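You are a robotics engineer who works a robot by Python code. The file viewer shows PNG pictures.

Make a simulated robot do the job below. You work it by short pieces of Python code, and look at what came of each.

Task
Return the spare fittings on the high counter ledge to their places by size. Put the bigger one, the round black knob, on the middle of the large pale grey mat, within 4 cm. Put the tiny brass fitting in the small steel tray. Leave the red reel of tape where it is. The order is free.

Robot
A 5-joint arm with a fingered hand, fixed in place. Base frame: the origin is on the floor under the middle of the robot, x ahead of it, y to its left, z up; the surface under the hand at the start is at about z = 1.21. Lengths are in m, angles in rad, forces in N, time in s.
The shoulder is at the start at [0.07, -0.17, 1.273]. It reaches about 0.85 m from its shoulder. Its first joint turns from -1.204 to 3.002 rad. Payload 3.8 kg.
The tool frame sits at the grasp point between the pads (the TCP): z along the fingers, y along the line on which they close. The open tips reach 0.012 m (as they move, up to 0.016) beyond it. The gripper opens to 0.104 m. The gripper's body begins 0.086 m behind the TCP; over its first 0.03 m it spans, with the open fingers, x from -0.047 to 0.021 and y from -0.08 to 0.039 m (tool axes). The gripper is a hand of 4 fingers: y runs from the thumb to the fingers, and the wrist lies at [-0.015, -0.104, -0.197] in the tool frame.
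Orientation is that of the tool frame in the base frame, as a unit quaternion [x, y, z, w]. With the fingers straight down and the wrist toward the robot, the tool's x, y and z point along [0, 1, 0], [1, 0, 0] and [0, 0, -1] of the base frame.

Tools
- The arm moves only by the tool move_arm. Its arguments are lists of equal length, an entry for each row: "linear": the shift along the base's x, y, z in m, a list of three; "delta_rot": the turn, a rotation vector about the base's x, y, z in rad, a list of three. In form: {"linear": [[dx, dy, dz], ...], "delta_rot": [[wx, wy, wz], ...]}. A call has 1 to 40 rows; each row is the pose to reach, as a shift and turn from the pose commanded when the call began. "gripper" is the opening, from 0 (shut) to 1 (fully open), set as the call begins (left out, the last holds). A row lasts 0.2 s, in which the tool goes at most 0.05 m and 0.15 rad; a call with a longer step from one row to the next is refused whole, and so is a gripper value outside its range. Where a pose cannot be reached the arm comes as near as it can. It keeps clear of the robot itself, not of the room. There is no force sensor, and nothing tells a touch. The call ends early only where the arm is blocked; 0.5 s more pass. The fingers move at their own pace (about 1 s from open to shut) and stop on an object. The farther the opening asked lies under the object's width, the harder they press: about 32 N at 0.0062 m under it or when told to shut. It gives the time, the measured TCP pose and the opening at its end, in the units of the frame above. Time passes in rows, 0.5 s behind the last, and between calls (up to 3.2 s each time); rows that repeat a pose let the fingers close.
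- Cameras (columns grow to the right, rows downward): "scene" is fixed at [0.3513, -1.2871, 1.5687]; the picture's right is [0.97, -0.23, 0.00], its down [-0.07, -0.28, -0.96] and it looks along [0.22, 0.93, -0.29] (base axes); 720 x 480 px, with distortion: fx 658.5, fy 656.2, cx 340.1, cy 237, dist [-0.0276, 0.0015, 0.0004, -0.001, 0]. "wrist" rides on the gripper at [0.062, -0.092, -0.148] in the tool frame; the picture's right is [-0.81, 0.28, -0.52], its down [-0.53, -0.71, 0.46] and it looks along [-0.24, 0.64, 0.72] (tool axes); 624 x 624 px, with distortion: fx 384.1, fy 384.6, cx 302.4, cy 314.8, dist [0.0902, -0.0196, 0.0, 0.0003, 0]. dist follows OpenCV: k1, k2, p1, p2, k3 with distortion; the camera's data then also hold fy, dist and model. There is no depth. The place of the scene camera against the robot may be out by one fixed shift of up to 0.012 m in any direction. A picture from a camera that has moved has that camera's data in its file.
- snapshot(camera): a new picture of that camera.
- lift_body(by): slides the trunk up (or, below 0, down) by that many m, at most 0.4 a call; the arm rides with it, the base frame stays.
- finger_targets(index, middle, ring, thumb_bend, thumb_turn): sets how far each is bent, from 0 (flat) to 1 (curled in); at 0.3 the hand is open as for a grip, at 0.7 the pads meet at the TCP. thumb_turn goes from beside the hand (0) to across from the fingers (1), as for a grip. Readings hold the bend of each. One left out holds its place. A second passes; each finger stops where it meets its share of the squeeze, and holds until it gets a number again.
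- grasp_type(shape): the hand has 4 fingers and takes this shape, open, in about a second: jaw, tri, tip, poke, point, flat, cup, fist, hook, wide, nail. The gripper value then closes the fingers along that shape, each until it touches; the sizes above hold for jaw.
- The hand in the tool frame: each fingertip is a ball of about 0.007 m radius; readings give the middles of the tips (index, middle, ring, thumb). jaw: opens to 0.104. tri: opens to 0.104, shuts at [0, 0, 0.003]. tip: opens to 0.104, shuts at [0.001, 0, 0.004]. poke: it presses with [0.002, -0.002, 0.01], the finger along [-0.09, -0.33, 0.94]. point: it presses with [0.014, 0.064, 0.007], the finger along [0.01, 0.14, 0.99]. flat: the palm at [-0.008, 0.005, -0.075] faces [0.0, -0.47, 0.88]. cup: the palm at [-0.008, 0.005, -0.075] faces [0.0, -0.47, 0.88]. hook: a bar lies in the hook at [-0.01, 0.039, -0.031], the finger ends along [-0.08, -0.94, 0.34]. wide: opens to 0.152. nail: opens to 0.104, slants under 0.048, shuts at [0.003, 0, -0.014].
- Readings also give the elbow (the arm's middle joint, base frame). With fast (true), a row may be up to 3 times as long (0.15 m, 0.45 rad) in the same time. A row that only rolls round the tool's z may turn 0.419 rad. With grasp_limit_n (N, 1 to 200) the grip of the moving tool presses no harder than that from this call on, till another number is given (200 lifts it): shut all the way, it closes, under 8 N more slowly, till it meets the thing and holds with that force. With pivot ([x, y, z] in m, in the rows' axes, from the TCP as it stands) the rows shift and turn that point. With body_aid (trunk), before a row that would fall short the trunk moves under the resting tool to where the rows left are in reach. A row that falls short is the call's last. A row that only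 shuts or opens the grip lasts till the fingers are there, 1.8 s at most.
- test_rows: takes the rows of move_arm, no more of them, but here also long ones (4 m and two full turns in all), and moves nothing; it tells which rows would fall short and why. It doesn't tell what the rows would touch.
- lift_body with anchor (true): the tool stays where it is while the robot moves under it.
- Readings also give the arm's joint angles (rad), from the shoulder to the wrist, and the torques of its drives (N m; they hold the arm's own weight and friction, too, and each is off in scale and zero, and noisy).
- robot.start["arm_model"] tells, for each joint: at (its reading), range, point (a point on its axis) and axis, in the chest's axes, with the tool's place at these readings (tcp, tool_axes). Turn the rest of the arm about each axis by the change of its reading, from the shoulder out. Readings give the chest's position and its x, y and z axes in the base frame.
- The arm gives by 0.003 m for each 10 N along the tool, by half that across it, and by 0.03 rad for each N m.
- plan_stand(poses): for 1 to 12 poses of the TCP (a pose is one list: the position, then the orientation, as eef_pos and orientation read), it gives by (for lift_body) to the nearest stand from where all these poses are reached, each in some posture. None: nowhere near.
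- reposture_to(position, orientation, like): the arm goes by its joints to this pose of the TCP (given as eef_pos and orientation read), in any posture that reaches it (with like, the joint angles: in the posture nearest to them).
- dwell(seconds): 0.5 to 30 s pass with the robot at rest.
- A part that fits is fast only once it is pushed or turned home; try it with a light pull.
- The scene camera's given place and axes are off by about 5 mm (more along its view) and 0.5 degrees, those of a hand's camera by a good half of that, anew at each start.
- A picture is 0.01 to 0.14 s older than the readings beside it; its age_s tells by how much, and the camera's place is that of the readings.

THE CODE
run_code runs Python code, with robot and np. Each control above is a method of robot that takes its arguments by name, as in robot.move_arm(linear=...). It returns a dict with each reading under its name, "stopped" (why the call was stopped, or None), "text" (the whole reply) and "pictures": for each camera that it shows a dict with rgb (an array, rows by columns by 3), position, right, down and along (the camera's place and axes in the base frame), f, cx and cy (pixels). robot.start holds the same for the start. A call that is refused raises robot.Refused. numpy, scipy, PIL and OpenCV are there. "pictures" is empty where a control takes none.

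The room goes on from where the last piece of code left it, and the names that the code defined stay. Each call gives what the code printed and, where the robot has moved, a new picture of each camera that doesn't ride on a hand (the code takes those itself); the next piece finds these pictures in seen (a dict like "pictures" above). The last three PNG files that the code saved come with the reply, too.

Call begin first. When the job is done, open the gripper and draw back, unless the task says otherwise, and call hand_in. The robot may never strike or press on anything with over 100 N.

Request:
begin()

```text
The code runs in /workdir/runs/start0.
clock: 0.0
eef_pos: [0.4939, -0.5447, 1.4446]
orientation: [0.707, 0.707, 0.0, 0.0]
width: 0.1036
shape: jaw
bend: [0.3, 0.3, 0.3, 0.3, 0.97]
fingertips: [[0.0056, 0.0583, 0.0034], [-0.0116, 0.0596, 0.0039], [-0.0283, 0.0589, 0.0002], [0.0001, -0.0591, 0.0012]]
joint angles: [2.217, 0.684, 0.0, 0.361, 0.0, -1.932, -0.684]
joint torques: [10.51, -7.58, -0.01, 4.46, 0.03, 0.42, -0.01]
elbow: [0.2629, -0.3847, 1.455]
trunk travel left (down, up): [-0.725, 0.215]
chest position: [-0.001, -0.0007, 1.2739]
chest axes: [[1.0, 0.0, -0.0001], [0.0, 1.0, 0.0003], [0.0001, -0.0003, 1.0]]
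at 0 s; pictures: scene
```

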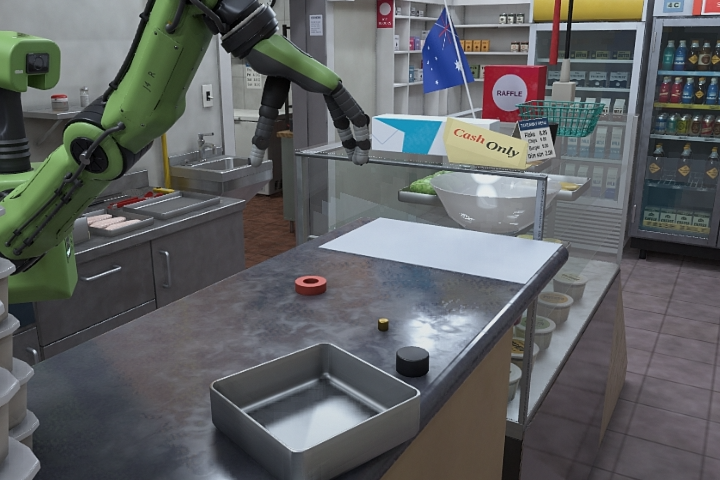

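```python
from PIL import Image
import cv2, json
for k,v in robot.start.items():
    if k not in('pictures',): print(k, v)
s=robot.start['pictures']['scene']
print({k:v for k,v in s.items() if k!='rgb'})
r=robot.snapshot(camera='wrist')
w=r['pictures']['wrist']
print({k:v for k,v in w.items() if k!='rgb'})
Image.fromarray(w['rgb']).save('w0.png')
Image.fromarray(s['rgb']).resize((1440,960),Image.LANCZOS).save('s0.png')
```

```text
stopped None
text clock: 0.0
eef_pos: [0.4939, -0.5447, 1.4446]
orientation: [0.707, 0.707, 0.0, 0.0]
width: 0.1036
shape: jaw
bend: [0.3, 0.3, 0.3, 0.3, 0.97]
fingertips: [[0.0056, 0.0583, 0.0034], [-0.0116, 0.0596, 0.0039], [-0.0283, 0.0589, 0.0002], [0.0001, -0.0591, 0.0012]]
joint angles: [2.217, 0.684, 0.0, 0.361, 0.0, -1.932, -0.684]
joint torques: [10.51, -7.58, -0.01, 4.46, 0.03, 0.42, -0.01]
elbow: [0.2629, -0.3847, 1.455]
trunk travel left (down, up): [-0.725, 0.215]
chest position: [-0.001, -0.0007, 1.2739]
chest axes: [[1.0, 0.0, -0.0001], [0.0, 1.0, 0.0003], [0.0001, -0.0003, 1.0]]
clock 0.0
eef_pos [0.4939, -0.5447, 1.4446]
orientation [0.707, 0.707, 0.0, 0.0]
width 0.1036
shape jaw
bend [0.3, 0.3, 0.3, 0.3, 0.97]
fingertips [[0.0056, 0.0583, 0.0034], [-0.0116, 0.0596, 0.0039], [-0.0283, 0.0589, 0.0002], [0.0001, -0.0591, 0.0012]]
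joint angles [2.217, 0.684, 0.0, 0.361, 0.0, -1.932, -0.684]
joint torques [10.51, -7.58, -0.01, 4.46, 0.03, 0.42, -0.01]
elbow [0.2629, -0.3847, 1.455]
trunk travel left (down, up) [-0.725, 0.215]
chest position [-0.001, -0.0007, 1.2739]
chest axes [[1.0, 0.0, -0.0001], [0.0, 1.0, 0.0003], [0.0001, -0.0003, 1.0]]
arm_model {'at': [2.21657, 0.68469, 0.0, 0.36128, 0.0, -1.93208, -0.68452], 'range': [[-1.15192, 2.96706], [-0.40143, 2.56563], [0.0, 0.0], [0.03491, 2.51327], [0.0, 0.0], [-2.00713, 2.00713], [-3.00197, 3.00197]], 'point': [[0.0699, -0.1001, 0.0001], [0.0699, -0.1692, 0.0001], [0.1329, -0.2336, 0.0476], [0.2621, -0.3839, 0.1821], [0.3185, -0.4442, 0.2301], [0.389, -0.5582, 0.3686], [0.4221, -0.5582, 0.3246]], 'axis': [[0.0, -1.0, 0.0003], [0.6018, -0.0002, -0.7986], [0.0, 0.0, 0.0], [-0.5051, -0.7748, -0.3804], [0.0, 0.0, 0.0], [-0.5051, -0.7748, -0.3804], [0.6019, -0.0003, -0.7986]], 'slides': [False, False, False, False, False, False, False], 'tcp': [0.4935, -0.5432, 0.1713], 'tool_axes': [[0.0001, 1.0, -0.0003], [1.0, -0.0001, 0.0001], [0.0001, -0.0003, -1.0]]}
{'position': array([ 0.3513, -1.2871,  1.5687]), 'right': array([ 0.9739, -0.2268,  0.    ]), 'down': array([-0.0657, -0.2822, -0.9571]), 'along': array([ 0.2171,  0.9322, -0.2897]), 'f': 658.5, 'cx': 340.1, 'cy': 237.0, 'fy': 656.2, 'dist': array([-0.0276,  0.0015,  0.0004, -0.001 ,  0.    ]), 'model': 'radial', 'age_s': 0.08}
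{'position': array([ 0.4009, -0.4825,  1.5922]), 'right': array([ 0.2756, -0.8103,  0.5172]), 'down': array([-0.712 , -0.5336, -0.4565]), 'along': array([ 0.6459, -0.2424, -0.724 ]), 'f': 384.1, 'cx': 302.4, 'cy': 314.8, 'fy': 384.6, 'dist': array([ 0.0902, -0.0196,  0.    ,  0.0003,  0.    ]), 'model': 'radial', 'age_s': 0.095}
at 0 s; pictures: w0.png, s0.png
```

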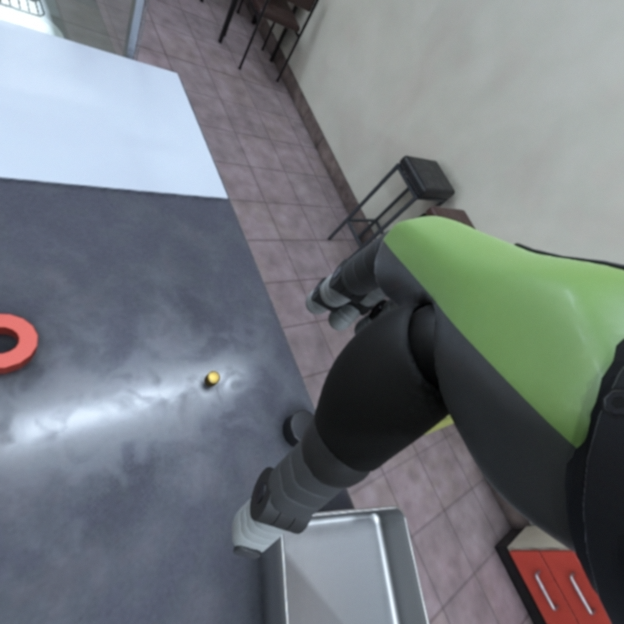

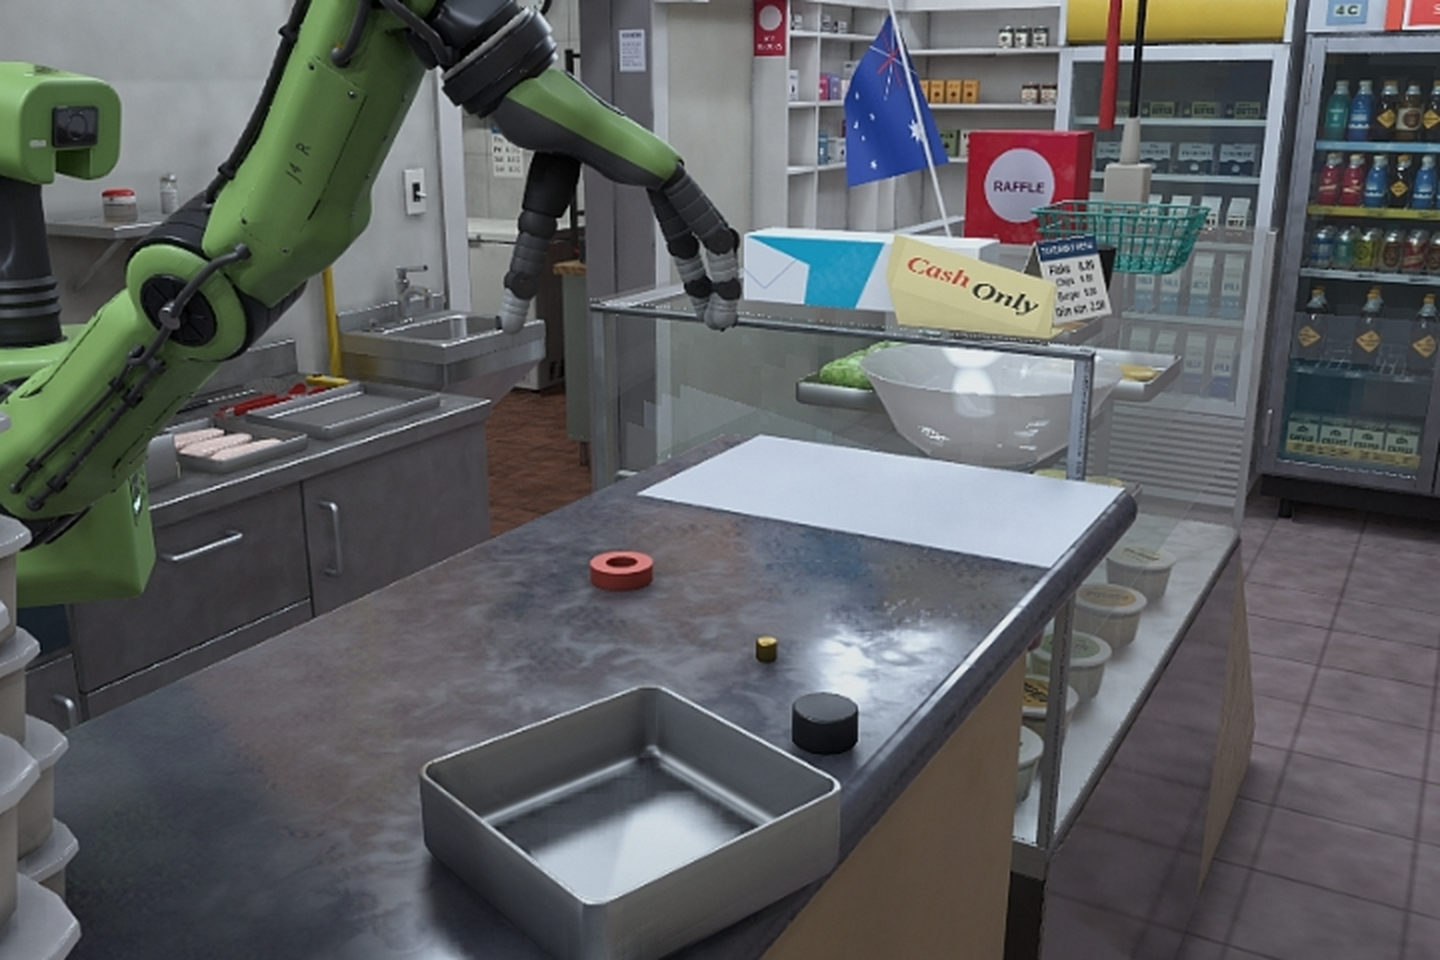

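```python
from scipy.spatial.transform import Rotation as Rot
def K(c): return np.array([[c['f'],0,c['cx']],[0,c.get('fy',c['f']),c['cy']],[0,0,1.]])
def ray(c,u,v):
    p=cv2.undistortPoints(np.array([[[u,v]]],float),K(c),np.array(c['dist'],float))[0,0]
    d=p[0]*np.array(c['right'])+p[1]*np.array(c['down'])+np.array(c['along'])
    return np.array(c['position'],float),d/np.linalg.norm(d)
def hit(c,u,v,z):
    o,d=ray(c,u,v); return o+d*(z-o[2])/d[2]
def proj(c,P):
    P=np.atleast_2d(P)-np.array(c['position'])
    Q=np.stack([P@c['right'],P@c['down'],P@c['along']],1)
    return cv2.projectPoints(Q,np.zeros(3),np.zeros(3),K(c),np.array(c['dist'],float))[0][:,0]
def tri(obs):
    A=np.zeros((3,3));b=np.zeros(3);rs=[]
    for c,u,v in obs:
        o,d=ray(c,u,v);M=np.eye(3)-np.outer(d,d);A+=M;b+=M@o;rs.append((o,M))
    P=np.linalg.solve(A,b)
    return P,[round(float(np.linalg.norm(M@(P-o))),4) for o,M in rs]
np.set_printoptions(precision=4,suppress=True)
s0=s;w0=w
def crop(c,u,v,r=40,sc=10,name='c.png'):
    im=Image.fromarray(c['rgb']).crop((int(u-r),int(v-r),int(u+r),int(v+r))).resize((2*r*sc,2*r*sc),Image.BICUBIC)
    if name: im.save(name)
    return im
print('brass top',tri([(s,383,320.5),(w,213,377)]))
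print('tape top',tri([(s,310.7,280.5),(w,3,340)]))
print('mat corner',tri([(s,524,283.5),(w,227,198)]))
print('mat corner far',tri([(s,562,244.5),(w,177,73)]))
for n,(u,v) in dict(m1=(319,247),m2=(381,217.5),m3=(562,244.5),m4=(524,283.5),knobbase=(412.5,368),brass=(383,328),tape=(310.7,289)).items():
    print(n,hit(s,u,v,1.21))
for n,(u,v) in dict(t1=(210,383),t2=(325,342),t3=(421,391),t4=(296,453)).items():
    print(n,hit(s,u,v,1.26))
crop(s,398,345,45,10,'c1.png');
```

```text
brass top (array([ 0.5859, -0.539 ,  1.2211]), [0.0039, 0.0039])
tape top (array([ 0.5236, -0.3756,  1.2218]), [0.0055, 0.0055])
mat corner (array([ 0.8375, -0.4413,  1.215 ]), [0.0038, 0.0038])
mat corner far (array([ 1.0006, -0.278 ,  1.2169]), [0.005, 0.005])
m1 [ 0.5693 -0.1847  1.21  ]
m2 [ 0.7351 -0.015   1.21  ]
m3 [ 1.0026 -0.2703  1.21  ]
m4 [ 0.8379 -0.4361  1.21  ]
knobbase [ 0.5834 -0.6527  1.21  ]
brass [ 0.5818 -0.5415  1.21  ]
tape [ 0.5166 -0.3844  1.21  ]
t1 [ 0.3573 -0.7261  1.26  ]
t2 [ 0.4797 -0.6653  1.26  ]
t3 [ 0.5442 -0.7846  1.26  ]
t4 [ 0.4176 -0.8516  1.26  ]
at 0 s; pictures: c1.png
```

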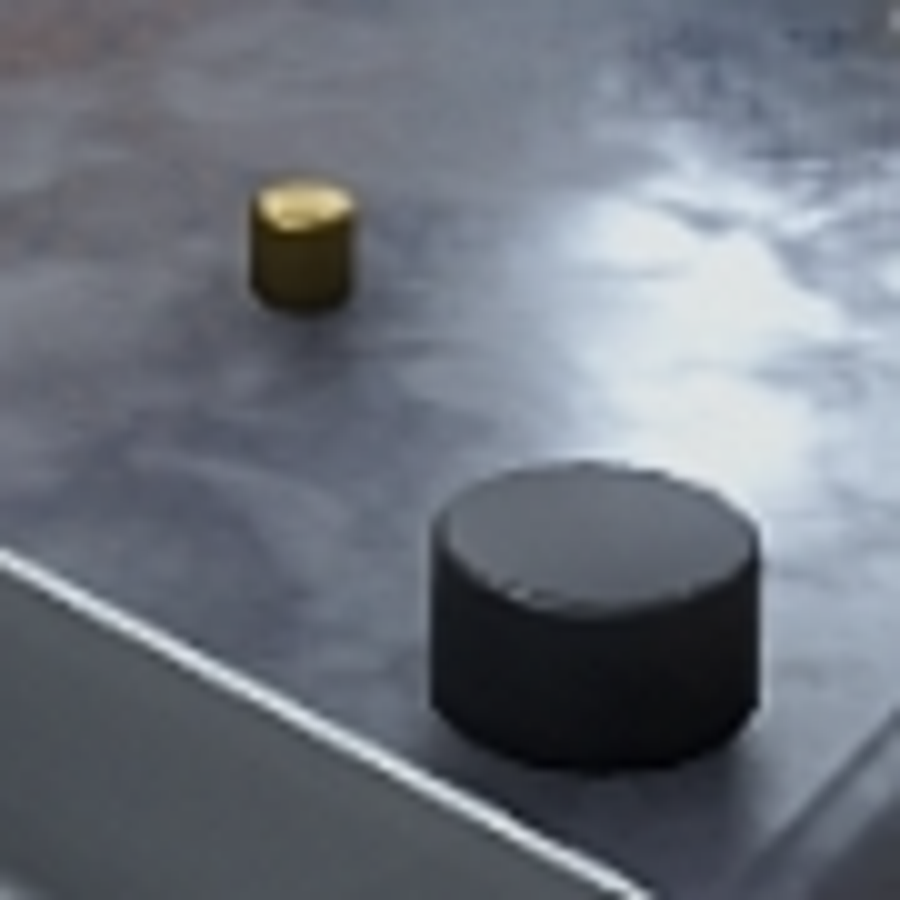

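```python
from scipy.optimize import least_squares
am=robot.start['arm_model']
at=np.array(am['at']);rng=np.array(am['range']);pts=np.array(am['point']);axs=np.array(am['axis'])
act=[0,1,3,5,6]
R0=np.array(am['tool_axes']).T; p0=np.array(am['tcp'])
chest0=np.array(robot.start['chest position'])
def fk(q5,h=0.,full=False):
    Rm=np.eye(3);t=np.zeros(3);jp=[]
    for qi,i in zip(q5,act):
        a=axs[i]/np.linalg.norm(axs[i]);Ri=Rot.from_rotvec(a*(qi-at[i])).as_matrix()
        ti=pts[i]-Ri@pts[i]
        jp.append(Rm@pts[i]+t+chest0+[0,0,h])
        t=Rm@ti+t;Rm=Rm@Ri
    p=Rm@p0+t+chest0+[0,0,h]
    return (p,Rm@R0,jp) if full else (p,Rm@R0)
Rdown=np.array([[0,1,0],[1,0,0],[0,0,-1.]]).T
def Ryaw(y): return Rot.from_rotvec([0,0,y]).as_matrix()@Rdown
def ik(p,Rt,q0=None,h=None):
    q0=at[act] if q0 is None else q0
    def f(x):
        pp,RR=fk(x[:5],x[5] if h is None else h)
        return np.r_[(pp-p),0.2*Rot.from_matrix(RR@Rt.T).as_rotvec()]
    lo=np.r_[rng[act,0],-0.725];hi=np.r_[rng[act,1],0.215]
    r=least_squares(f,np.r_[q0,0.],bounds=(lo,hi))
    return r.x,np.linalg.norm(r.fun[:3]),np.linalg.norm(r.fun[3:])/0.2
print(fk(at[act]))
for n,p in dict(knob=[0.583,-0.653,1.222],knobhi=[0.583,-0.653,1.32],brass=[0.584,-0.54,1.22],mat=[0.786,-0.227,1.225],mathi=[0.786,-0.227,1.30],tray=[0.45,-0.757,1.23]).items():
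    print(n)
    for y in np.radians([-90,-60,-45,-30,-15,0,15,30,45,60,90]):
        x,e1,e2=ik(np.array(p),Ryaw(y))
        print('  ',round(np.degrees(y)),x,round(e1,4),round(e2,3))
```

```text
(array([ 0.4925, -0.5439,  1.4452]), array([[ 0.0001,  1.    ,  0.0001],
       [ 1.    , -0.0001, -0.0003],
       [-0.0003,  0.0001, -1.    ]]))
knob
   -90 [ 0.9457  0.7574  0.7837 -1.409   0.9859  0.215 ] 0.0168 0.145
   -60 [ 1.2577  0.7746  0.721  -1.4516  0.3666  0.086 ] 0.0 0.0
   -45 [ 1.5605  0.7756  0.5254 -1.4435  0.0123  0.0033] 0.0 0.0
   -30 [ 1.8316  0.7905  0.1143 -1.2484 -0.309   0.0004] 0.0 0.0
   -15 [ 1.9619  0.791   0.0349 -1.2677 -0.5541 -0.0331] 0.0118 0.082
   0 [ 2.0254  0.7808  0.0349 -1.3427 -0.772  -0.0589] 0.0248 0.185
   15 [ 2.0545  0.7715  0.0349 -1.4193 -0.9926 -0.0682] 0.0372 0.287
   30 [ 2.057   0.7642  0.0349 -1.5006 -1.2274 -0.0651] 0.0487 0.38
   45 [ 2.0355  0.7591  0.0349 -1.5856 -1.4825 -0.0516] 0.059 0.456
   60 [ 1.9911  0.7561  0.0349 -1.6698 -1.7581 -0.0289] 0.0679 0.509
   90 [ 1.8465  0.7512  0.0349 -1.799  -2.3352  0.0373] 0.0805 0.534
knobhi
   -90 [ 1.0633  0.7978  0.9044 -1.5816  0.8985  0.215 ] 0.0203 0.178
   -60 [ 1.2577  0.7746  0.721  -1.4516  0.3666  0.184 ] 0.0 0.0
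   -45 [ 1.5605  0.7756  0.5254 -1.4435  0.0123  0.1013] 0.0 0.0
   -30 [ 1.8316  0.7905  0.1143 -1.2484 -0.309   0.0984] 0.0 0.0
   -15 [ 1.9619  0.791   0.0349 -1.2677 -0.5541  0.0649] 0.0118 0.082
   0 [ 2.0254  0.7808  0.0349 -1.3427 -0.772   0.0391] 0.0248 0.185
   15 [ 2.0545  0.7715  0.0349 -1.4193 -0.9926  0.0298] 0.0372 0.287
   30 [ 2.057   0.7642  0.0349 -1.5006 -1.2274  0.0329] 0.0487 0.38
   45 [ 2.0355  0.7591  0.0349 -1.5856 -1.4825  0.0464] 0.059 0.456
   60 [ 1.9911  0.7561  0.0349 -1.6698 -1.7582  0.069 ] 0.0679 0.509
   90 [ 1.8465  0.7512  0.0349 -1.799  -2.3352  0.1353] 0.0805 0.534
brass
   -90 [ 0.7845  0.6561  1.1881 -1.737   1.1275  0.215 ] 0.0124 0.144
   -60 [ 1.0761  0.6801  1.2519 -1.8466  0.5196  0.0569] 0.0 0.0
   -45 [ 1.413   0.662   1.0802 -1.887   0.1616 -0.0574] 0.0 0.0
   -30 [ 1.706   0.6343  0.7991 -1.8378 -0.1327 -0.1277] 0.0 0.0
   -15 [ 1.9796  0.6243  0.4038 -1.7054 -0.3959 -0.1586] 0.0 0.0
   0 [ 2.1608  0.6448  0.0349 -1.5438 -0.6443 -0.1415] 0.0034 0.038
   15 [ 2.1703  0.6339  0.0349 -1.6024 -0.8516 -0.1429] 0.0139 0.161
   30 [ 2.1578  0.6262  0.0349 -1.6712 -1.0765 -0.1332] 0.0233 0.271
   45 [ 2.1246  0.6216  0.0349 -1.7492 -1.3253 -0.1139] 0.0318 0.361
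   60 [ 2.0713  0.6196  0.0349 -1.8327 -1.5997 -0.0862] 0.0393 0.421
   90 [ 1.9149  0.6189  0.0349 -1.979  -2.1899 -0.0115] 0.0501 0.437
mat
   -90 [ 1.2703  0.1474  0.4611 -1.4516  1.3711  0.215 ] 0.0361 0.619
   -60 [ 1.2026  0.1452  0.5758 -1.2876  0.8259  0.215 ] 0.0227 0.454
   -45 [ 1.185   0.135   0.6036 -1.2223  0.5891  0.215 ] 0.0165 0.337
   -30 [ 1.1826  0.1211  0.6037 -1.1689  0.3686  0.215 ] 0.01 0.206
   -15 [ 1.2032  0.1049  0.5615 -1.1225  0.1568  0.215 ] 0.0032 0.068
   0 [ 1.7375  0.0976  0.0349 -1.1223 -0.087   0.0355] 0.0017 0.046
   15 [ 1.7364  0.0816  0.0349 -1.1318 -0.2868  0.0382] 0.0067 0.194
   30 [ 1.6933  0.0645  0.0349 -1.1275 -0.4948  0.0685] 0.0118 0.336
   45 [ 1.6264  0.047   0.0506 -1.1341 -0.7185  0.1095] 0.0183 0.465
   60 [ 1.5529  0.0306  0.1216 -1.205  -0.9644  0.1388] 0.0269 0.573
   90 [ 1.5016  0.013   0.1728 -1.3998 -1.538   0.1615] 0.0494 0.7
mathi
   -90 [ 1.3681  0.1494  0.4972 -1.58    1.3618  0.215 ] 0.0344 0.631
   -60 [ 1.2927  0.1485  0.6378 -1.4315  0.8129  0.215 ] 0.0221 0.462
   -45 [ 1.2752  0.1384  0.6691 -1.371   0.5768  0.215 ] 0.0162 0.343
   -30 [ 1.2746  0.1242  0.6683 -1.3209  0.3574  0.215 ] 0.0099 0.211
   -15 [ 1.2962  0.1077  0.6252 -1.2774  0.1472  0.215 ] 0.0033 0.072
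   0 [ 1.7375  0.0976  0.0349 -1.1223 -0.087   0.1105] 0.0017 0.046
   15 [ 1.7364  0.0816  0.0349 -1.1318 -0.2868  0.1132] 0.0067 0.194
   30 [ 1.6933  0.0645  0.0349 -1.1275 -0.4948  0.1435] 0.0118 0.336
   45 [ 1.6266  0.047   0.0503 -1.1339 -0.7185  0.1845] 0.0183 0.465
   60 [ 1.5535  0.0306  0.1212 -1.2051 -0.9644  0.2135] 0.0269 0.573
   90 [ 1.5347  0.0145  0.1704 -1.4287 -1.5391  0.215 ] 0.0494 0.701
tray
   -90 [ 1.0598  0.9948  0.7003 -1.4712  0.7503  0.1409] 0.0 0.0
   -60 [ 1.5441  1.0171  0.5814 -1.4931  0.038   0.0009] 0.0 0.0
   -45 [ 1.7667  1.0188  0.3606 -1.4085 -0.2787 -0.0097] 0.0 0.0
   -30 [ 1.9616  1.0533  0.0349 -1.2349 -0.5915  0.0256] 0.0027 0.015
   -15 [ 2.0657  1.051   0.0349 -1.323  -0.83   -0.0053] 0.0155 0.089
   0 [ 2.1279  1.0462  0.0349 -1.4109 -1.0541 -0.0219] 0.0288 0.17
   15 [ 2.1553  1.0415  0.0349 -1.4996 -1.278  -0.0269] 0.0417 0.25
   30 [ 2.151   1.0375  0.0349 -1.588  -1.5113 -0.0218] 0.0534 0.324
   45 [ 2.1155  1.0335  0.0349 -1.6728 -1.7593 -0.0077] 0.0635 0.387
   60 [ 2.0493  1.0284  0.0349 -1.7483 -2.0228  0.0148] 0.0717 0.434
   90 [ 1.8398  1.0094  0.0349 -1.837  -2.5738  0.0809] 0.0814 0.474
at 0 s; pictures: none, as the robot has not moved
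```

```python
n=np.array([1,-1,0])/2**.5; e=np.array([1,1,0])/2**.5
for u,v in [(45,360),(150,312),(245,272),(300,245),(370,218)]:
    P=hit(s,u,v,1.21);print(P,P@n,P@e)
for u,v in [(420,405),(470,345),(524,286),(562,246)]:
    P=hit(s,u,v,1.21);print('far',P,P@n,P@e)
p,Rm,jp=fk(at[act],0,True)
im=s['rgb'].copy()
im=cv2.resize(im,(1440,960),interpolation=cv2.INTER_CUBIC)
uv=proj(s,np.array(jp+[p]))*2
for a,b in zip(uv[:-1],uv[1:]): cv2.line(im,tuple(int(t) for t in a),tuple(int(t) for t in b),(255,0,0),1)
for a in uv: cv2.circle(im,tuple(int(t) for t in a),4,(255,255,0),1)
tips=np.array(robot.start['eef_pos'])+np.array(robot.start['fingertips'])@Rot.from_quat(robot.start['orientation']).as_matrix().T
for a in proj(s,tips)*2+0.5: cv2.circle(im,tuple(int(t) for t in a),3,(0,255,255),1)
Image.fromarray(im).save('o.png')
def clear(q,h):
    p,Rm,jp=fk(q,h,True);best=9
    for a,b in [(jp[1],jp[2]),(jp[2],jp[3])]:
        for t in np.linspace(0,1,25):
            P=a+(b-a)*t
            d=np.hypot(max(0,0.49-P@n),max(0,P[2]-1.21));best=min(best,d)
    return best,jp[2]
for nm,p in dict(knob=[0.583,-0.653,1.222],brass=[0.584,-0.54,1.22],mat=[0.776,-0.227,1.225],tray=[0.45,-0.757,1.23]).items():
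    print(nm)
    for y in np.radians([-75,-60,-50,-45,-40,-35,-30,-25,-20,-15,-10,-5,0]):
        x,e1,e2=ik(np.array(p),Ryaw(y))
        if e1<0.003: print('  ',round(np.degrees(y)),x,round(e1,4),round(e2,3),clear(x[:5],x[5]))
```

```text
[ 0.1728 -0.5383  1.21  ] 0.5027977445933933 -0.25841254043641215
[ 0.2866 -0.4197  1.21  ] 0.4994385552741919 -0.09415053384085995
[ 0.4281 -0.2872  1.21  ] 0.5057496600651648 0.09962311069258117
[ 0.5382 -0.1652  1.21  ] 0.49736251508411566 0.263718838373451
[ 0.7117 -0.0137  1.21  ] 0.5129200258222671 0.49360017393086986
far [ 0.5649 -0.7294  1.21  ] 0.9152242429220807 -0.11631522853782683
far [ 0.671  -0.6132  1.21  ] 0.9080365291942643 0.04087902615760147
far [ 0.8328 -0.4457  1.21  ] 0.9040492107166833 0.2736685214245242
far [ 0.9977 -0.2784  1.21  ] 0.9023715741214599 0.508630860949126
knob
   -60 [ 1.2577  0.7746  0.721  -1.4516  0.3666  0.086 ] 0.0 0.0 (np.float64(0.10352214223977252), array([ 0.3089, -0.4074,  1.3135]))
   -50 [ 1.465   0.7766  0.6097 -1.4631  0.1237  0.0228] 0.0 0.0 (np.float64(0.09055723154629414), array([ 0.3128, -0.4079,  1.3007]))
   -45 [ 1.5605  0.7756  0.5254 -1.4435  0.0123  0.0033] 0.0 0.0 (np.float64(0.0928077690624547), array([ 0.3116, -0.4076,  1.3046]))
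   -40 [ 1.6529  0.776   0.4217 -1.4079 -0.0951 -0.0088] 0.0 0.0 (np.float64(0.10125036801091694), array([ 0.308 , -0.4077,  1.3147]))
   -35 [ 1.7428  0.7796  0.2927 -1.3507 -0.2008 -0.0121] 0.0 0.0 (np.float64(0.11742192657901422), array([ 0.3017, -0.4086,  1.3325]))
   -30 [ 1.8316  0.7905  0.1143 -1.2484 -0.309   0.0004] 0.0 0.0 (np.float64(0.14735675009342572), array([ 0.292 , -0.4112,  1.3647]))
brass
   -60 [ 1.0761  0.6801  1.2519 -1.8466  0.5196  0.0569] 0.0 0.0 (np.float64(0.02167968810745302), array([ 0.3153, -0.3835,  1.2317]))
   -50 [ 1.3086  0.6708  1.1507 -1.8866  0.2715 -0.0259] 0.0 0.0 (np.float64(0.0), array([ 0.3334, -0.381 ,  1.2079]))
   -45 [ 1.413   0.662   1.0802 -1.887   0.1616 -0.0574] 0.0 0.0 (np.float64(0.0), array([ 0.338 , -0.3786,  1.2038]))
   -40 [ 1.5134  0.6524  0.9981 -1.8786  0.0583 -0.0847] 0.0 0.0 (np.float64(0.0), array([ 0.3399, -0.376 ,  1.2035]))
   -35 [ 1.6108  0.6428  0.9045 -1.8623 -0.0394 -0.1081] 0.0 0.0 (np.float64(0.0), array([ 0.3392, -0.3735,  1.2065]))
   -30 [ 1.706   0.6343  0.7991 -1.8378 -0.1327 -0.1277] 0.0 0.0 (np.float64(0.0025812373203624173), array([ 0.3359, -0.3711,  1.2126]))
   -25 [ 1.7993  0.6276  0.6812 -1.8046 -0.2224 -0.1432] 0.0 0.0 (np.float64(0.011945409721006328), array([ 0.3299, -0.3693,  1.2219]))
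   -20 [ 1.8907  0.6238  0.5499 -1.7611 -0.3097 -0.1539] 0.0 0.0 (np.float64(0.025042638888588927), array([ 0.3212, -0.3682,  1.2349]))
   -15 [ 1.9796  0.6243  0.4038 -1.7054 -0.3959 -0.1586] 0.0 0.0 (np.float64(0.04330241516904694), array([ 0.3099, -0.3684,  1.2522]))
   -10 [ 2.0652  0.6309  0.2407 -1.6339 -0.4832 -0.1554] 0.0 0.0 (np.float64(0.06628209575744119), array([ 0.2962, -0.3701,  1.2749]))
   -5 [ 2.1454  0.6465  0.0552 -1.5393 -0.5747 -0.1408] 0.0 0.0 (np.float64(0.09607594664604854), array([ 0.2803, -0.3744,  1.3054]))
mat
   -10 [ 1.1487  0.1006  0.6807 -1.187   0.0918  0.215 ] 0.0008 0.017 (np.float64(0.17846520065381194), array([ 0.3892, -0.2041,  1.3777]))
   -5 [ 1.6788  0.1021  0.3165 -1.3492 -0.0177 -0.0072] 0.0 0.0 (np.float64(0.13694348691081112), array([ 0.4015, -0.2045,  1.3326]))
   0 [ 1.8061  0.1     0.0349 -1.1927 -0.0919 -0.0059] 0.0013 0.04 (np.float64(0.1767141109565685), array([ 0.3905, -0.2038,  1.3757]))
tray
   -75 [ 1.31    1.0205  0.7032 -1.524   0.3743  0.0467] 0.0 0.0 (np.float64(0.09366664654428059), array([ 0.248 , -0.4593,  1.3037]))
   -60 [ 1.5441  1.0171  0.5814 -1.4931  0.038   0.0009] 0.0 0.0 (np.float64(0.08892236943288125), array([ 0.2481, -0.4587,  1.2999]))
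   -50 [ 1.6941  1.0159  0.4471 -1.445  -0.1743 -0.0108] 0.0 0.0 (np.float64(0.10264693819598791), array([ 0.2427, -0.4585,  1.3147]))
   -45 [ 1.7667  1.0188  0.3606 -1.4085 -0.2787 -0.0097] 0.0 0.0 (np.float64(0.1154077906012551), array([ 0.2377, -0.459 ,  1.3281]))
   -40 [ 1.8376  1.0263  0.2546 -1.3565 -0.3837 -0.0015] 0.0 0.0 (np.float64(0.1341974986662268), array([ 0.2307, -0.4603,  1.3475]))
   -35 [ 1.9077  1.0428  0.1072 -1.2673 -0.494   0.0203] 0.0 0.0 (np.float64(0.1648422429745575), array([ 0.2205, -0.4632,  1.3789]))
   -30 [ 1.9616  1.0533  0.0349 -1.2349 -0.5915  0.0256] 0.0027 0.015 (np.float64(0.17670874389520833), array([ 0.2129, -0.465 ,  1.3911]))
at 0 s; pictures: o.png
```

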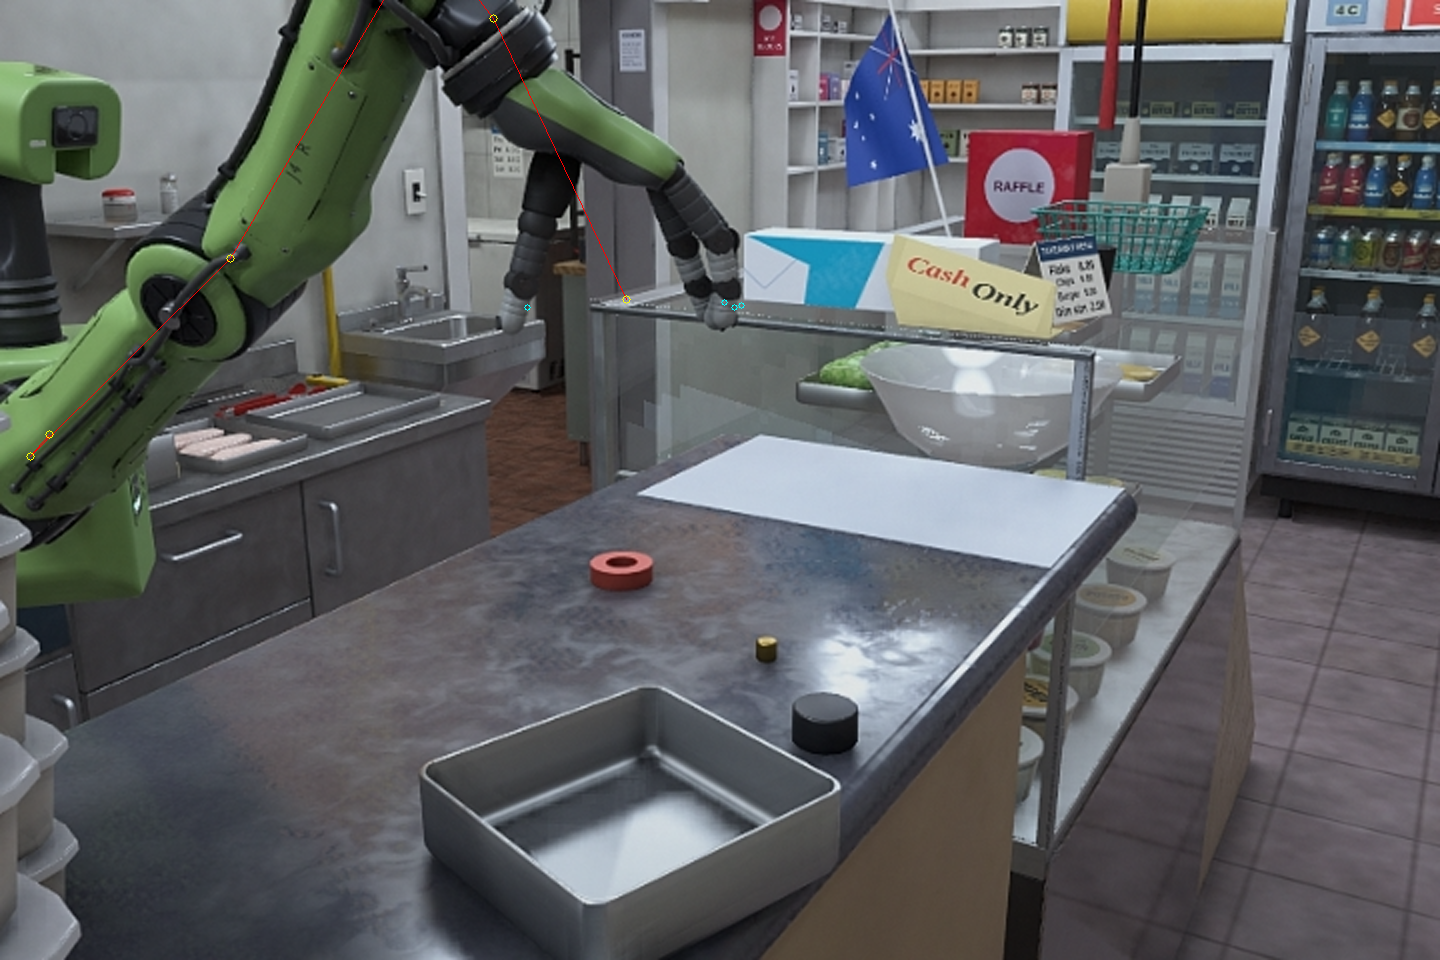

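```python
st={'r':robot.start}
def upd(r,pr=True):
    st['r']=r
    if pr: print('stop',r['stopped'],'| pos',r['eef_pos'],'| ypr',np.round(ypr(curR()),1),'| w',r['width'],'| q',np.array(r['joint angles'])[act],'| h',round(r['chest position'][2]-chest0[2],4),'| elbow',r['elbow'],'| tq',np.array(r['joint torques'])[act])
    return r
def curp(): return np.array(st['r']['eef_pos'])
def curR(): return Rot.from_quat(st['r']['orientation']).as_matrix()
def curq(): return np.array(st['r']['joint angles'])[act]
def curh(): return st['r']['chest position'][2]-chest0[2]
def ypr(Rm): return np.degrees(Rot.from_matrix(Rm@Rdown.T).as_euler('ZYX'))
def tipsW(r=None):
    r=r or st['r']; return np.array(r['eef_pos'])+np.array(r['fingertips'])@Rot.from_quat(r['orientation']).as_matrix().T
def rows_q(q1,step=0.02,astep=0.07):
    q0=curq();h=curh();pa,Ra=fk(q0,h)
    for N in range(1,41):
        L=[];D=[];ok=True;pp,RR=pa,Ra
        for k in range(1,N+1):
            p,Rm=fk(q0+(q1-q0)*k/N,h)
            if np.linalg.norm(p-pp)>step or Rot.from_matrix(Rm@RR.T).magnitude()>astep: ok=False
            pp,RR=p,Rm
            L.append((p-pa).tolist());D.append(Rot.from_matrix(Rm@Ra.T).as_rotvec().tolist())
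        if ok: break
    return L,D
upd(robot.lift_body(by=0.12))
x,e1,e2=ik(np.array([0.583,-0.653,1.35]),Ryaw(np.radians(-36)));print(x,e1,e2)
L,D=rows_q(x[:5]);print(len(L),L[-1],D[-1])
print(robot.test_rows(linear=L,delta_rot=D)['text'])
```

```text
stop None | pos [0.4929, -0.5438, 1.5625] | ypr [0.  0.1 0.1] | w 0.1036 | q [ 2.217  0.686  0.361 -1.932 -0.686] | h 0.1174 | elbow [0.259, -0.3833, 1.5737] | tq [10.86 -8.09  4.59  0.38  0.04]
[ 1.7249  0.7785  0.3211 -1.3644 -0.1797  0.1157] 2.310776549550914e-08 7.023291724486872e-08
14 [0.09095555035691305, -0.10848510853422466, -0.21068512250721771] [0.00040907437940671876, 0.0002679541505654195, -0.6284305133159468]
every row is in reach
fingertips at the last pose, as now bent (base frame): [[0.635, -0.681, 1.35], [0.626, -0.696, 1.349], [0.616, -0.709, 1.353], [0.537, -0.617, 1.351]]
at 2 s; pictures: scene
```

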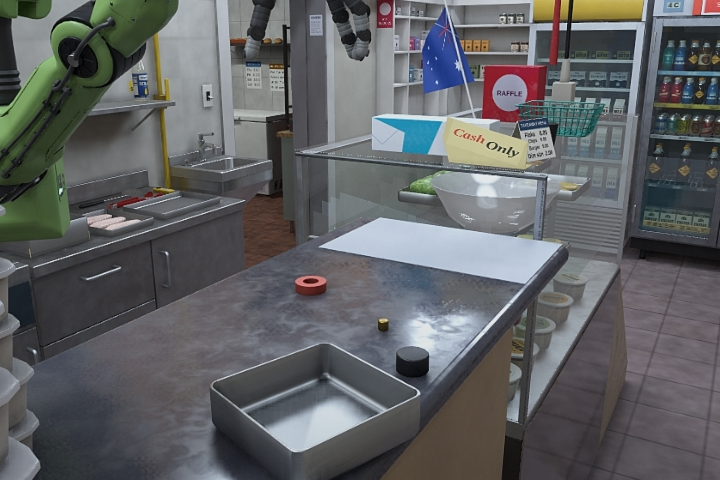

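```python
log=[]
def snap(name=None):
    r=robot.snapshot(camera='wrist');w=r['pictures']['wrist']
    r2=robot.snapshot(camera='scene');sc=r2['pictures']['scene']
    log.append(dict(w=w,s=sc,r=st['r']))
    if name: Image.fromarray(w['rgb']).resize((1248,1248),Image.BICUBIC).save(name)
    return w,sc
w1,s1=snap('w1.png')
upd(robot.move_arm(linear=L,delta_rot=D))
w2,s2=snap('w2.png')
```

```text
stop None | pos [0.5842, -0.6515, 1.3525] | ypr [-35.9   0.3   0. ] | w 0.1036 | q [ 1.721  0.778  0.316 -1.363 -0.18 ] | h 0.1223 | elbow [0.3054, -0.4087, 1.4631] | tq [12.6  -2.05  6.44  0.47  0.03]
at 6 s; pictures: scene, w1.png, w2.png
```

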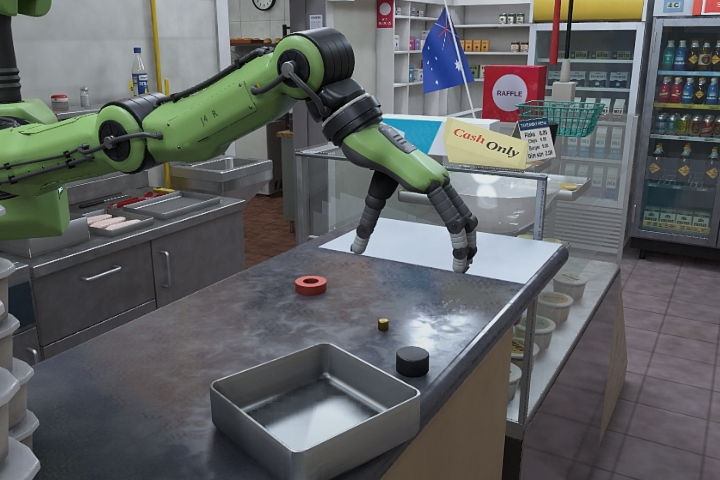

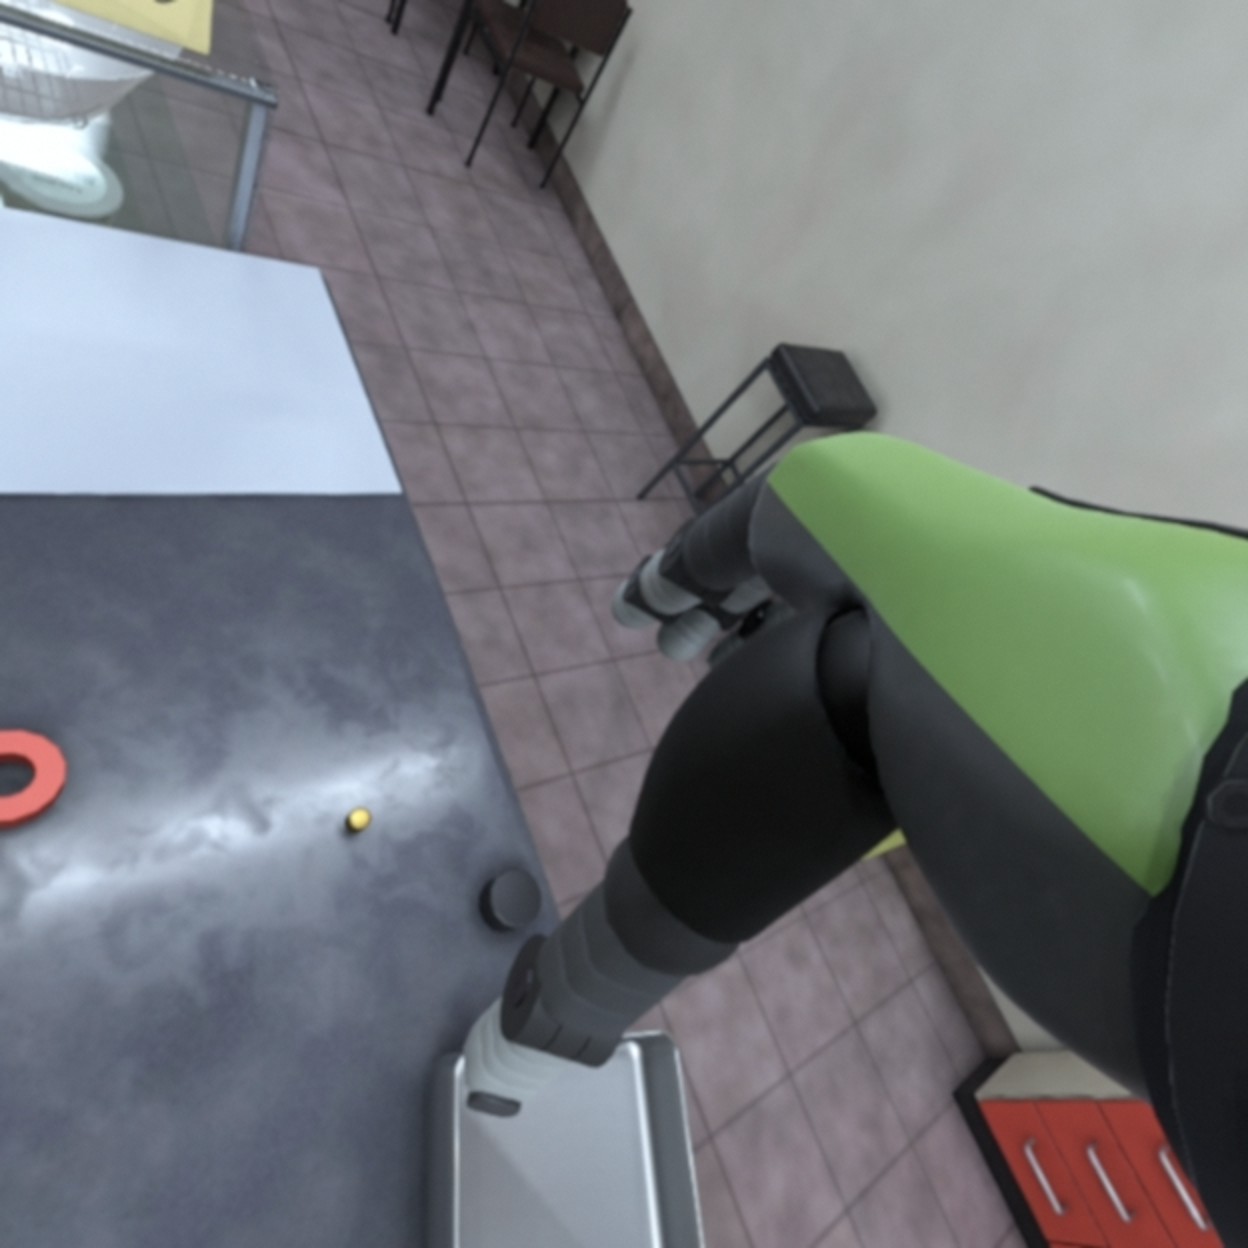

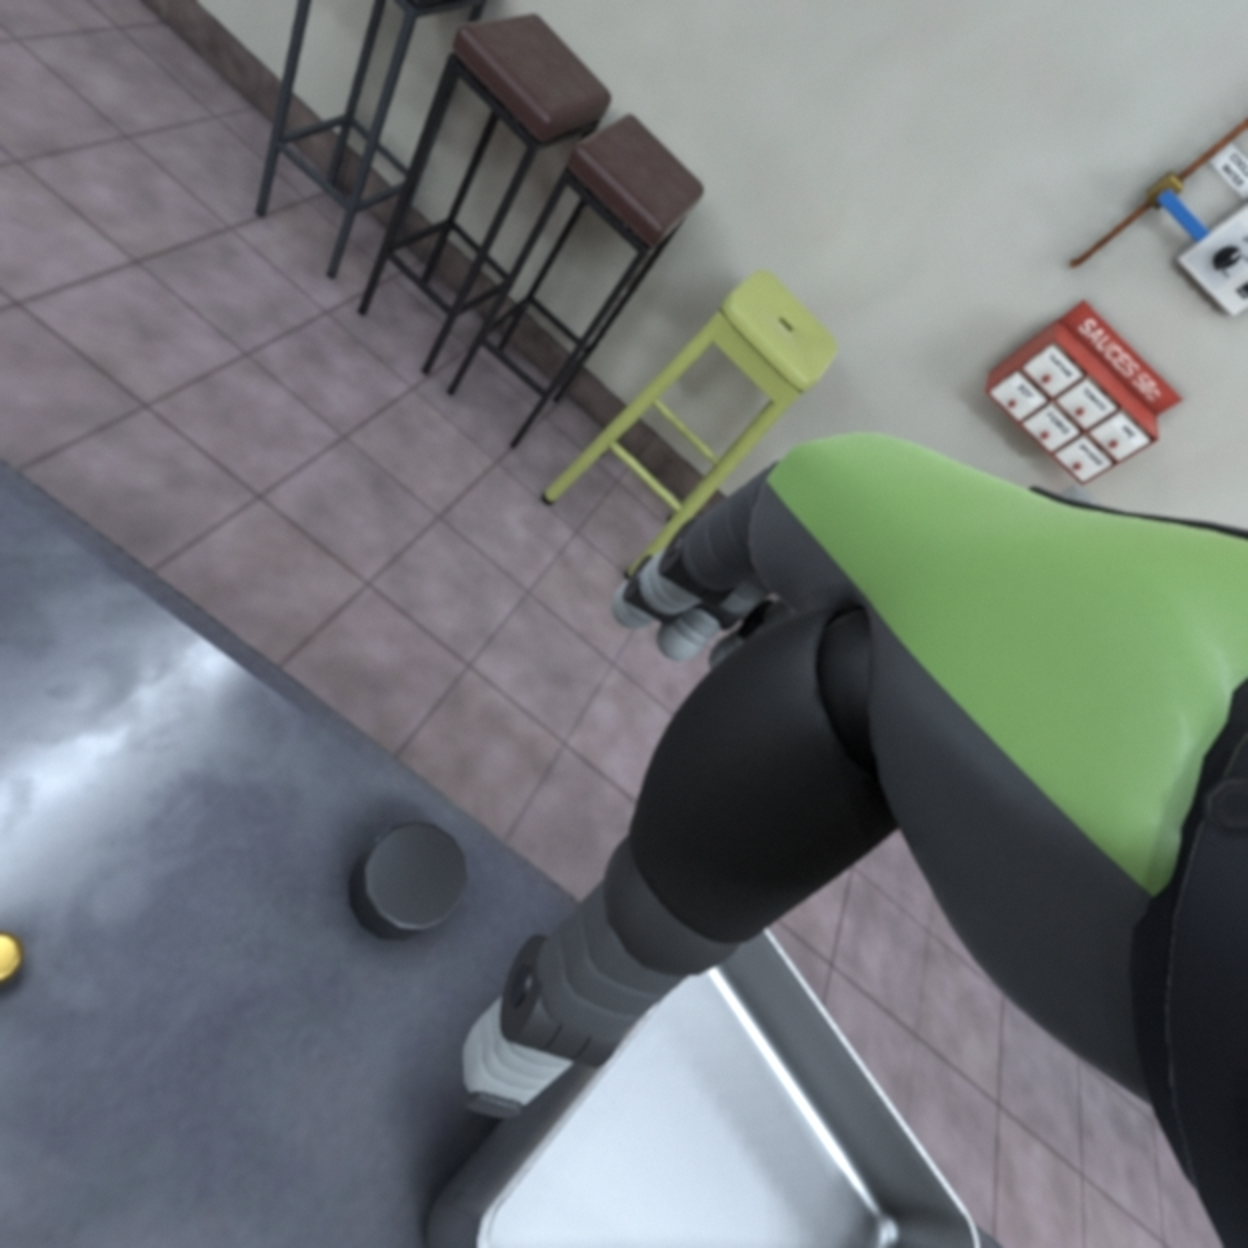

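```python
h2=lambda X,Y:((X-0.5)/2,(Y-0.5)/2)
print('knob ww',tri([(w1,*h2(516,898)),(w2,*h2(415.5,876))]))
print('knob wws',tri([(w1,*h2(516,898)),(w2,*h2(415.5,876)),(s0,412.2,353.5)]))
print('brass ww',tri([(w1,*h2(359,819)),(w2,*h2(1,956)),(w0,213,377)]))
print('matcorner',tri([(w1,*h2(402,493)),(w0,227,198)]),tri([(w1,*h2(320,268)),(w0,177,73)]))
for z in (1.225,1.23,1.235): print(z,hit(w2,*h2(415.5,876),z),hit(w1,*h2(516,898),z),hit(s0,412.2,353.5,z))
def mark(c,P,u,v,r=60,sc=8):
    im=np.array(crop(c,u,v,r,sc,None))
    for a in proj(c,P):
        cv2.circle(im,(int((a[0]+.5-int(u-r))*sc),int((a[1]+.5-int(v-r))*sc)),4,(255,0,0),-1)
    return im
T=tipsW()
a=mark(s2,T,412,250,70,7)
Image.fromarray(a).save('a.png')
b=mark(w2,T,290,430,150,3)
Image.fromarray(b).save('b.png')
print(proj(s2,T),proj(w2,T))
```

```text
knob ww (array([ 0.5905, -0.6544,  1.2252]), [0.0002, 0.0002])
knob wws (array([ 0.5871, -0.6523,  1.2291]), [0.0019, 0.0027, 0.0046])
brass ww (array([ 0.5928, -0.5408,  1.2144]), [0.0008, 0.001, 0.0008])
matcorner (array([ 0.8509, -0.4411,  1.2086]), [0.0006, 0.0006]) (array([ 1.0241, -0.272 ,  1.2085]), [0.0008, 0.0008])
1.225 [ 0.5905 -0.6542  1.225 ] [ 0.5906 -0.6547  1.225 ] [ 0.5847 -0.6464  1.225 ]
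1.23 [ 0.5897 -0.6523  1.23  ] [ 0.5887 -0.653   1.23  ] [ 0.5813 -0.6557  1.23  ]
1.235 [ 0.5889 -0.6504  1.235 ] [ 0.5867 -0.6512  1.235 ] [ 0.5779 -0.665   1.235 ]
[[472.0971 256.7652]
 [469.8115 262.295 ]
 [465.803  263.7291]
 [365.6199 242.8519]] [[314.604  302.0718]
 [338.2284 316.8039]
 [364.0576 329.9228]
 [248.5712 529.072 ]]
at 6 s; pictures: a.png, b.png
```

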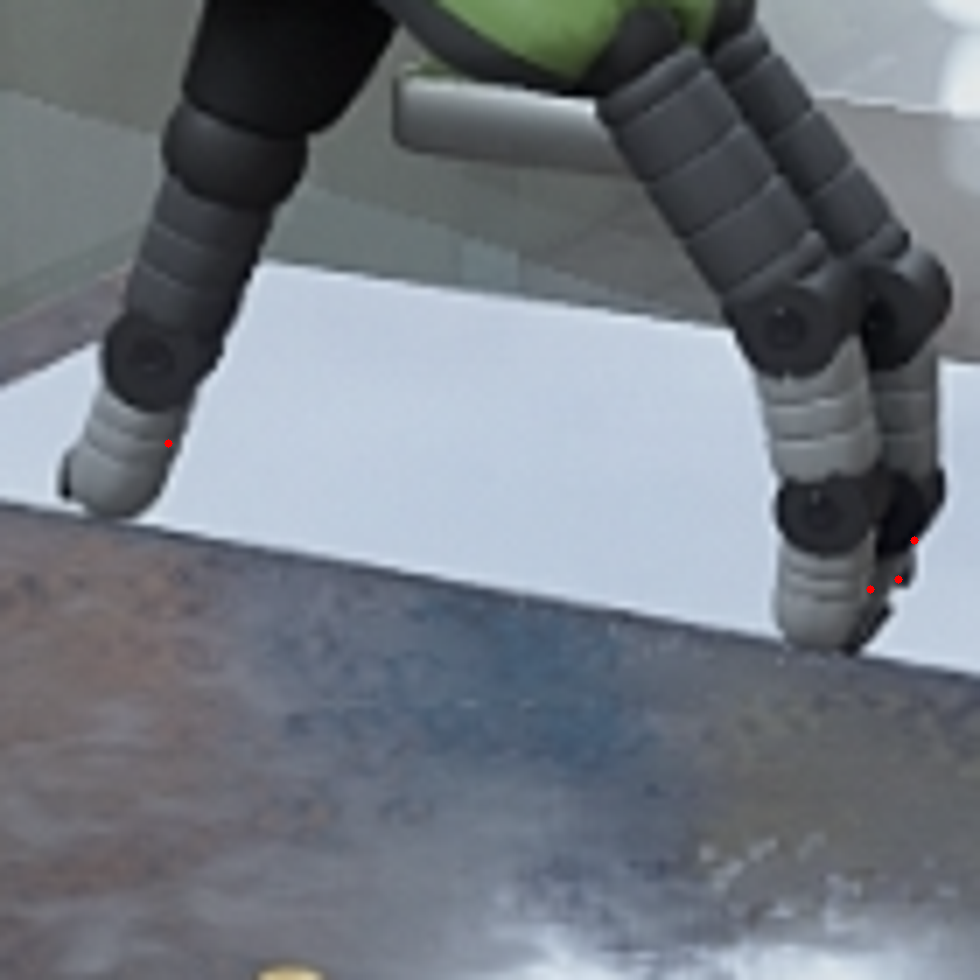

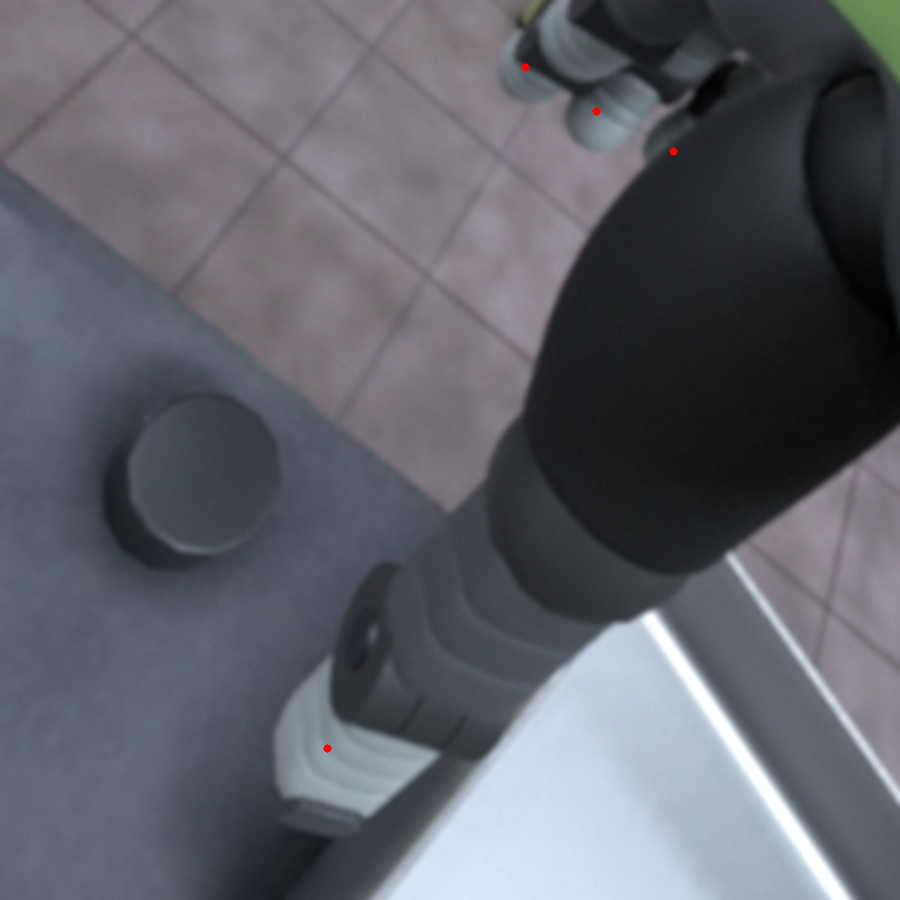

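```python
Z=[[0,0,0]]
def grip(g,nrows=3,**k):
    r=upd(robot.move_arm(linear=Z*nrows,delta_rot=Z*nrows,gripper=g,**k),False)
    print(g,'w',r['width'],'tips',r['fingertips'],r['bend'],r['eef_pos']);return r
r=upd(robot.grasp_type(shape='tri'));print(r['fingertips'])
for g in (0.75,0.6,0.45,0.33): grip(g)
w3,s3=snap('w3.png')
T=tipsW()
Image.fromarray(mark(s3,T,412,250,70,7)).save('a.png')
Image.fromarray(mark(w3,T,290,430,150,3)).save('b.png')
print(proj(s3,T),proj(w3,T))
```

```text
stop None | pos [0.5841, -0.6512, 1.3526] | ypr [-35.9   0.3   0. ] | w 0.1019 | q [ 1.721  0.777  0.318 -1.363 -0.18 ] | h 0.1223 | elbow [0.3054, -0.4087, 1.4631] | tq [12.89 -1.59  6.11  0.54 -0.03]
[[0.0092, 0.0577, 0.0027], [-0.0091, 0.0587, 0.0039], [-0.0243, -0.0072, -0.0516], [0.0001, -0.0591, 0.0012]]
0.75 w 0.0802 tips [[0.0091, 0.0456, 0.0044], [-0.0092, 0.0456, 0.0038], [-0.0254, -0.0068, -0.0556], [-0.0003, -0.0473, 0.003]] [0.4, 0.4, 0.95, 0.39, 0.98] [0.5841, -0.6512, 1.3526]
0.6 w 0.0626 tips [[0.0097, 0.0378, 0.0043], [-0.0089, 0.0387, 0.004], [-0.0254, -0.0068, -0.0556], [-0.0001, -0.0388, 0.0038]] [0.46, 0.46, 0.95, 0.46, 0.99] [0.5841, -0.6512, 1.3526]
0.45 w 0.0472 tips [[0.0084, 0.0304, 0.0042], [-0.0087, 0.0314, 0.0028], [-0.0254, -0.0068, -0.0556], [-0.0003, -0.0322, 0.0029]] [0.52, 0.52, 0.95, 0.52, 1.0] [0.5841, -0.6512, 1.3526]
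0.33 w 0.0347 tips [[0.0098, 0.0243, 0.0041], [-0.0089, 0.024, 0.0038], [-0.0254, -0.0069, -0.0554], [-0.0002, -0.0251, 0.0026]] [0.56, 0.57, 0.95, 0.56, 1.0] [0.5841, -0.6512, 1.3526]
[[441.2435 252.0494]
 [436.5017 256.8482]
 [405.4497 202.8098]
 [394.6065 247.7236]] [[290.3295 343.9901]
 [319.561  362.5749]
 [423.1835 393.5695]
 [277.0435 442.1959]]
at 12 s; pictures: scene, w3.png, a.png, b.png
```

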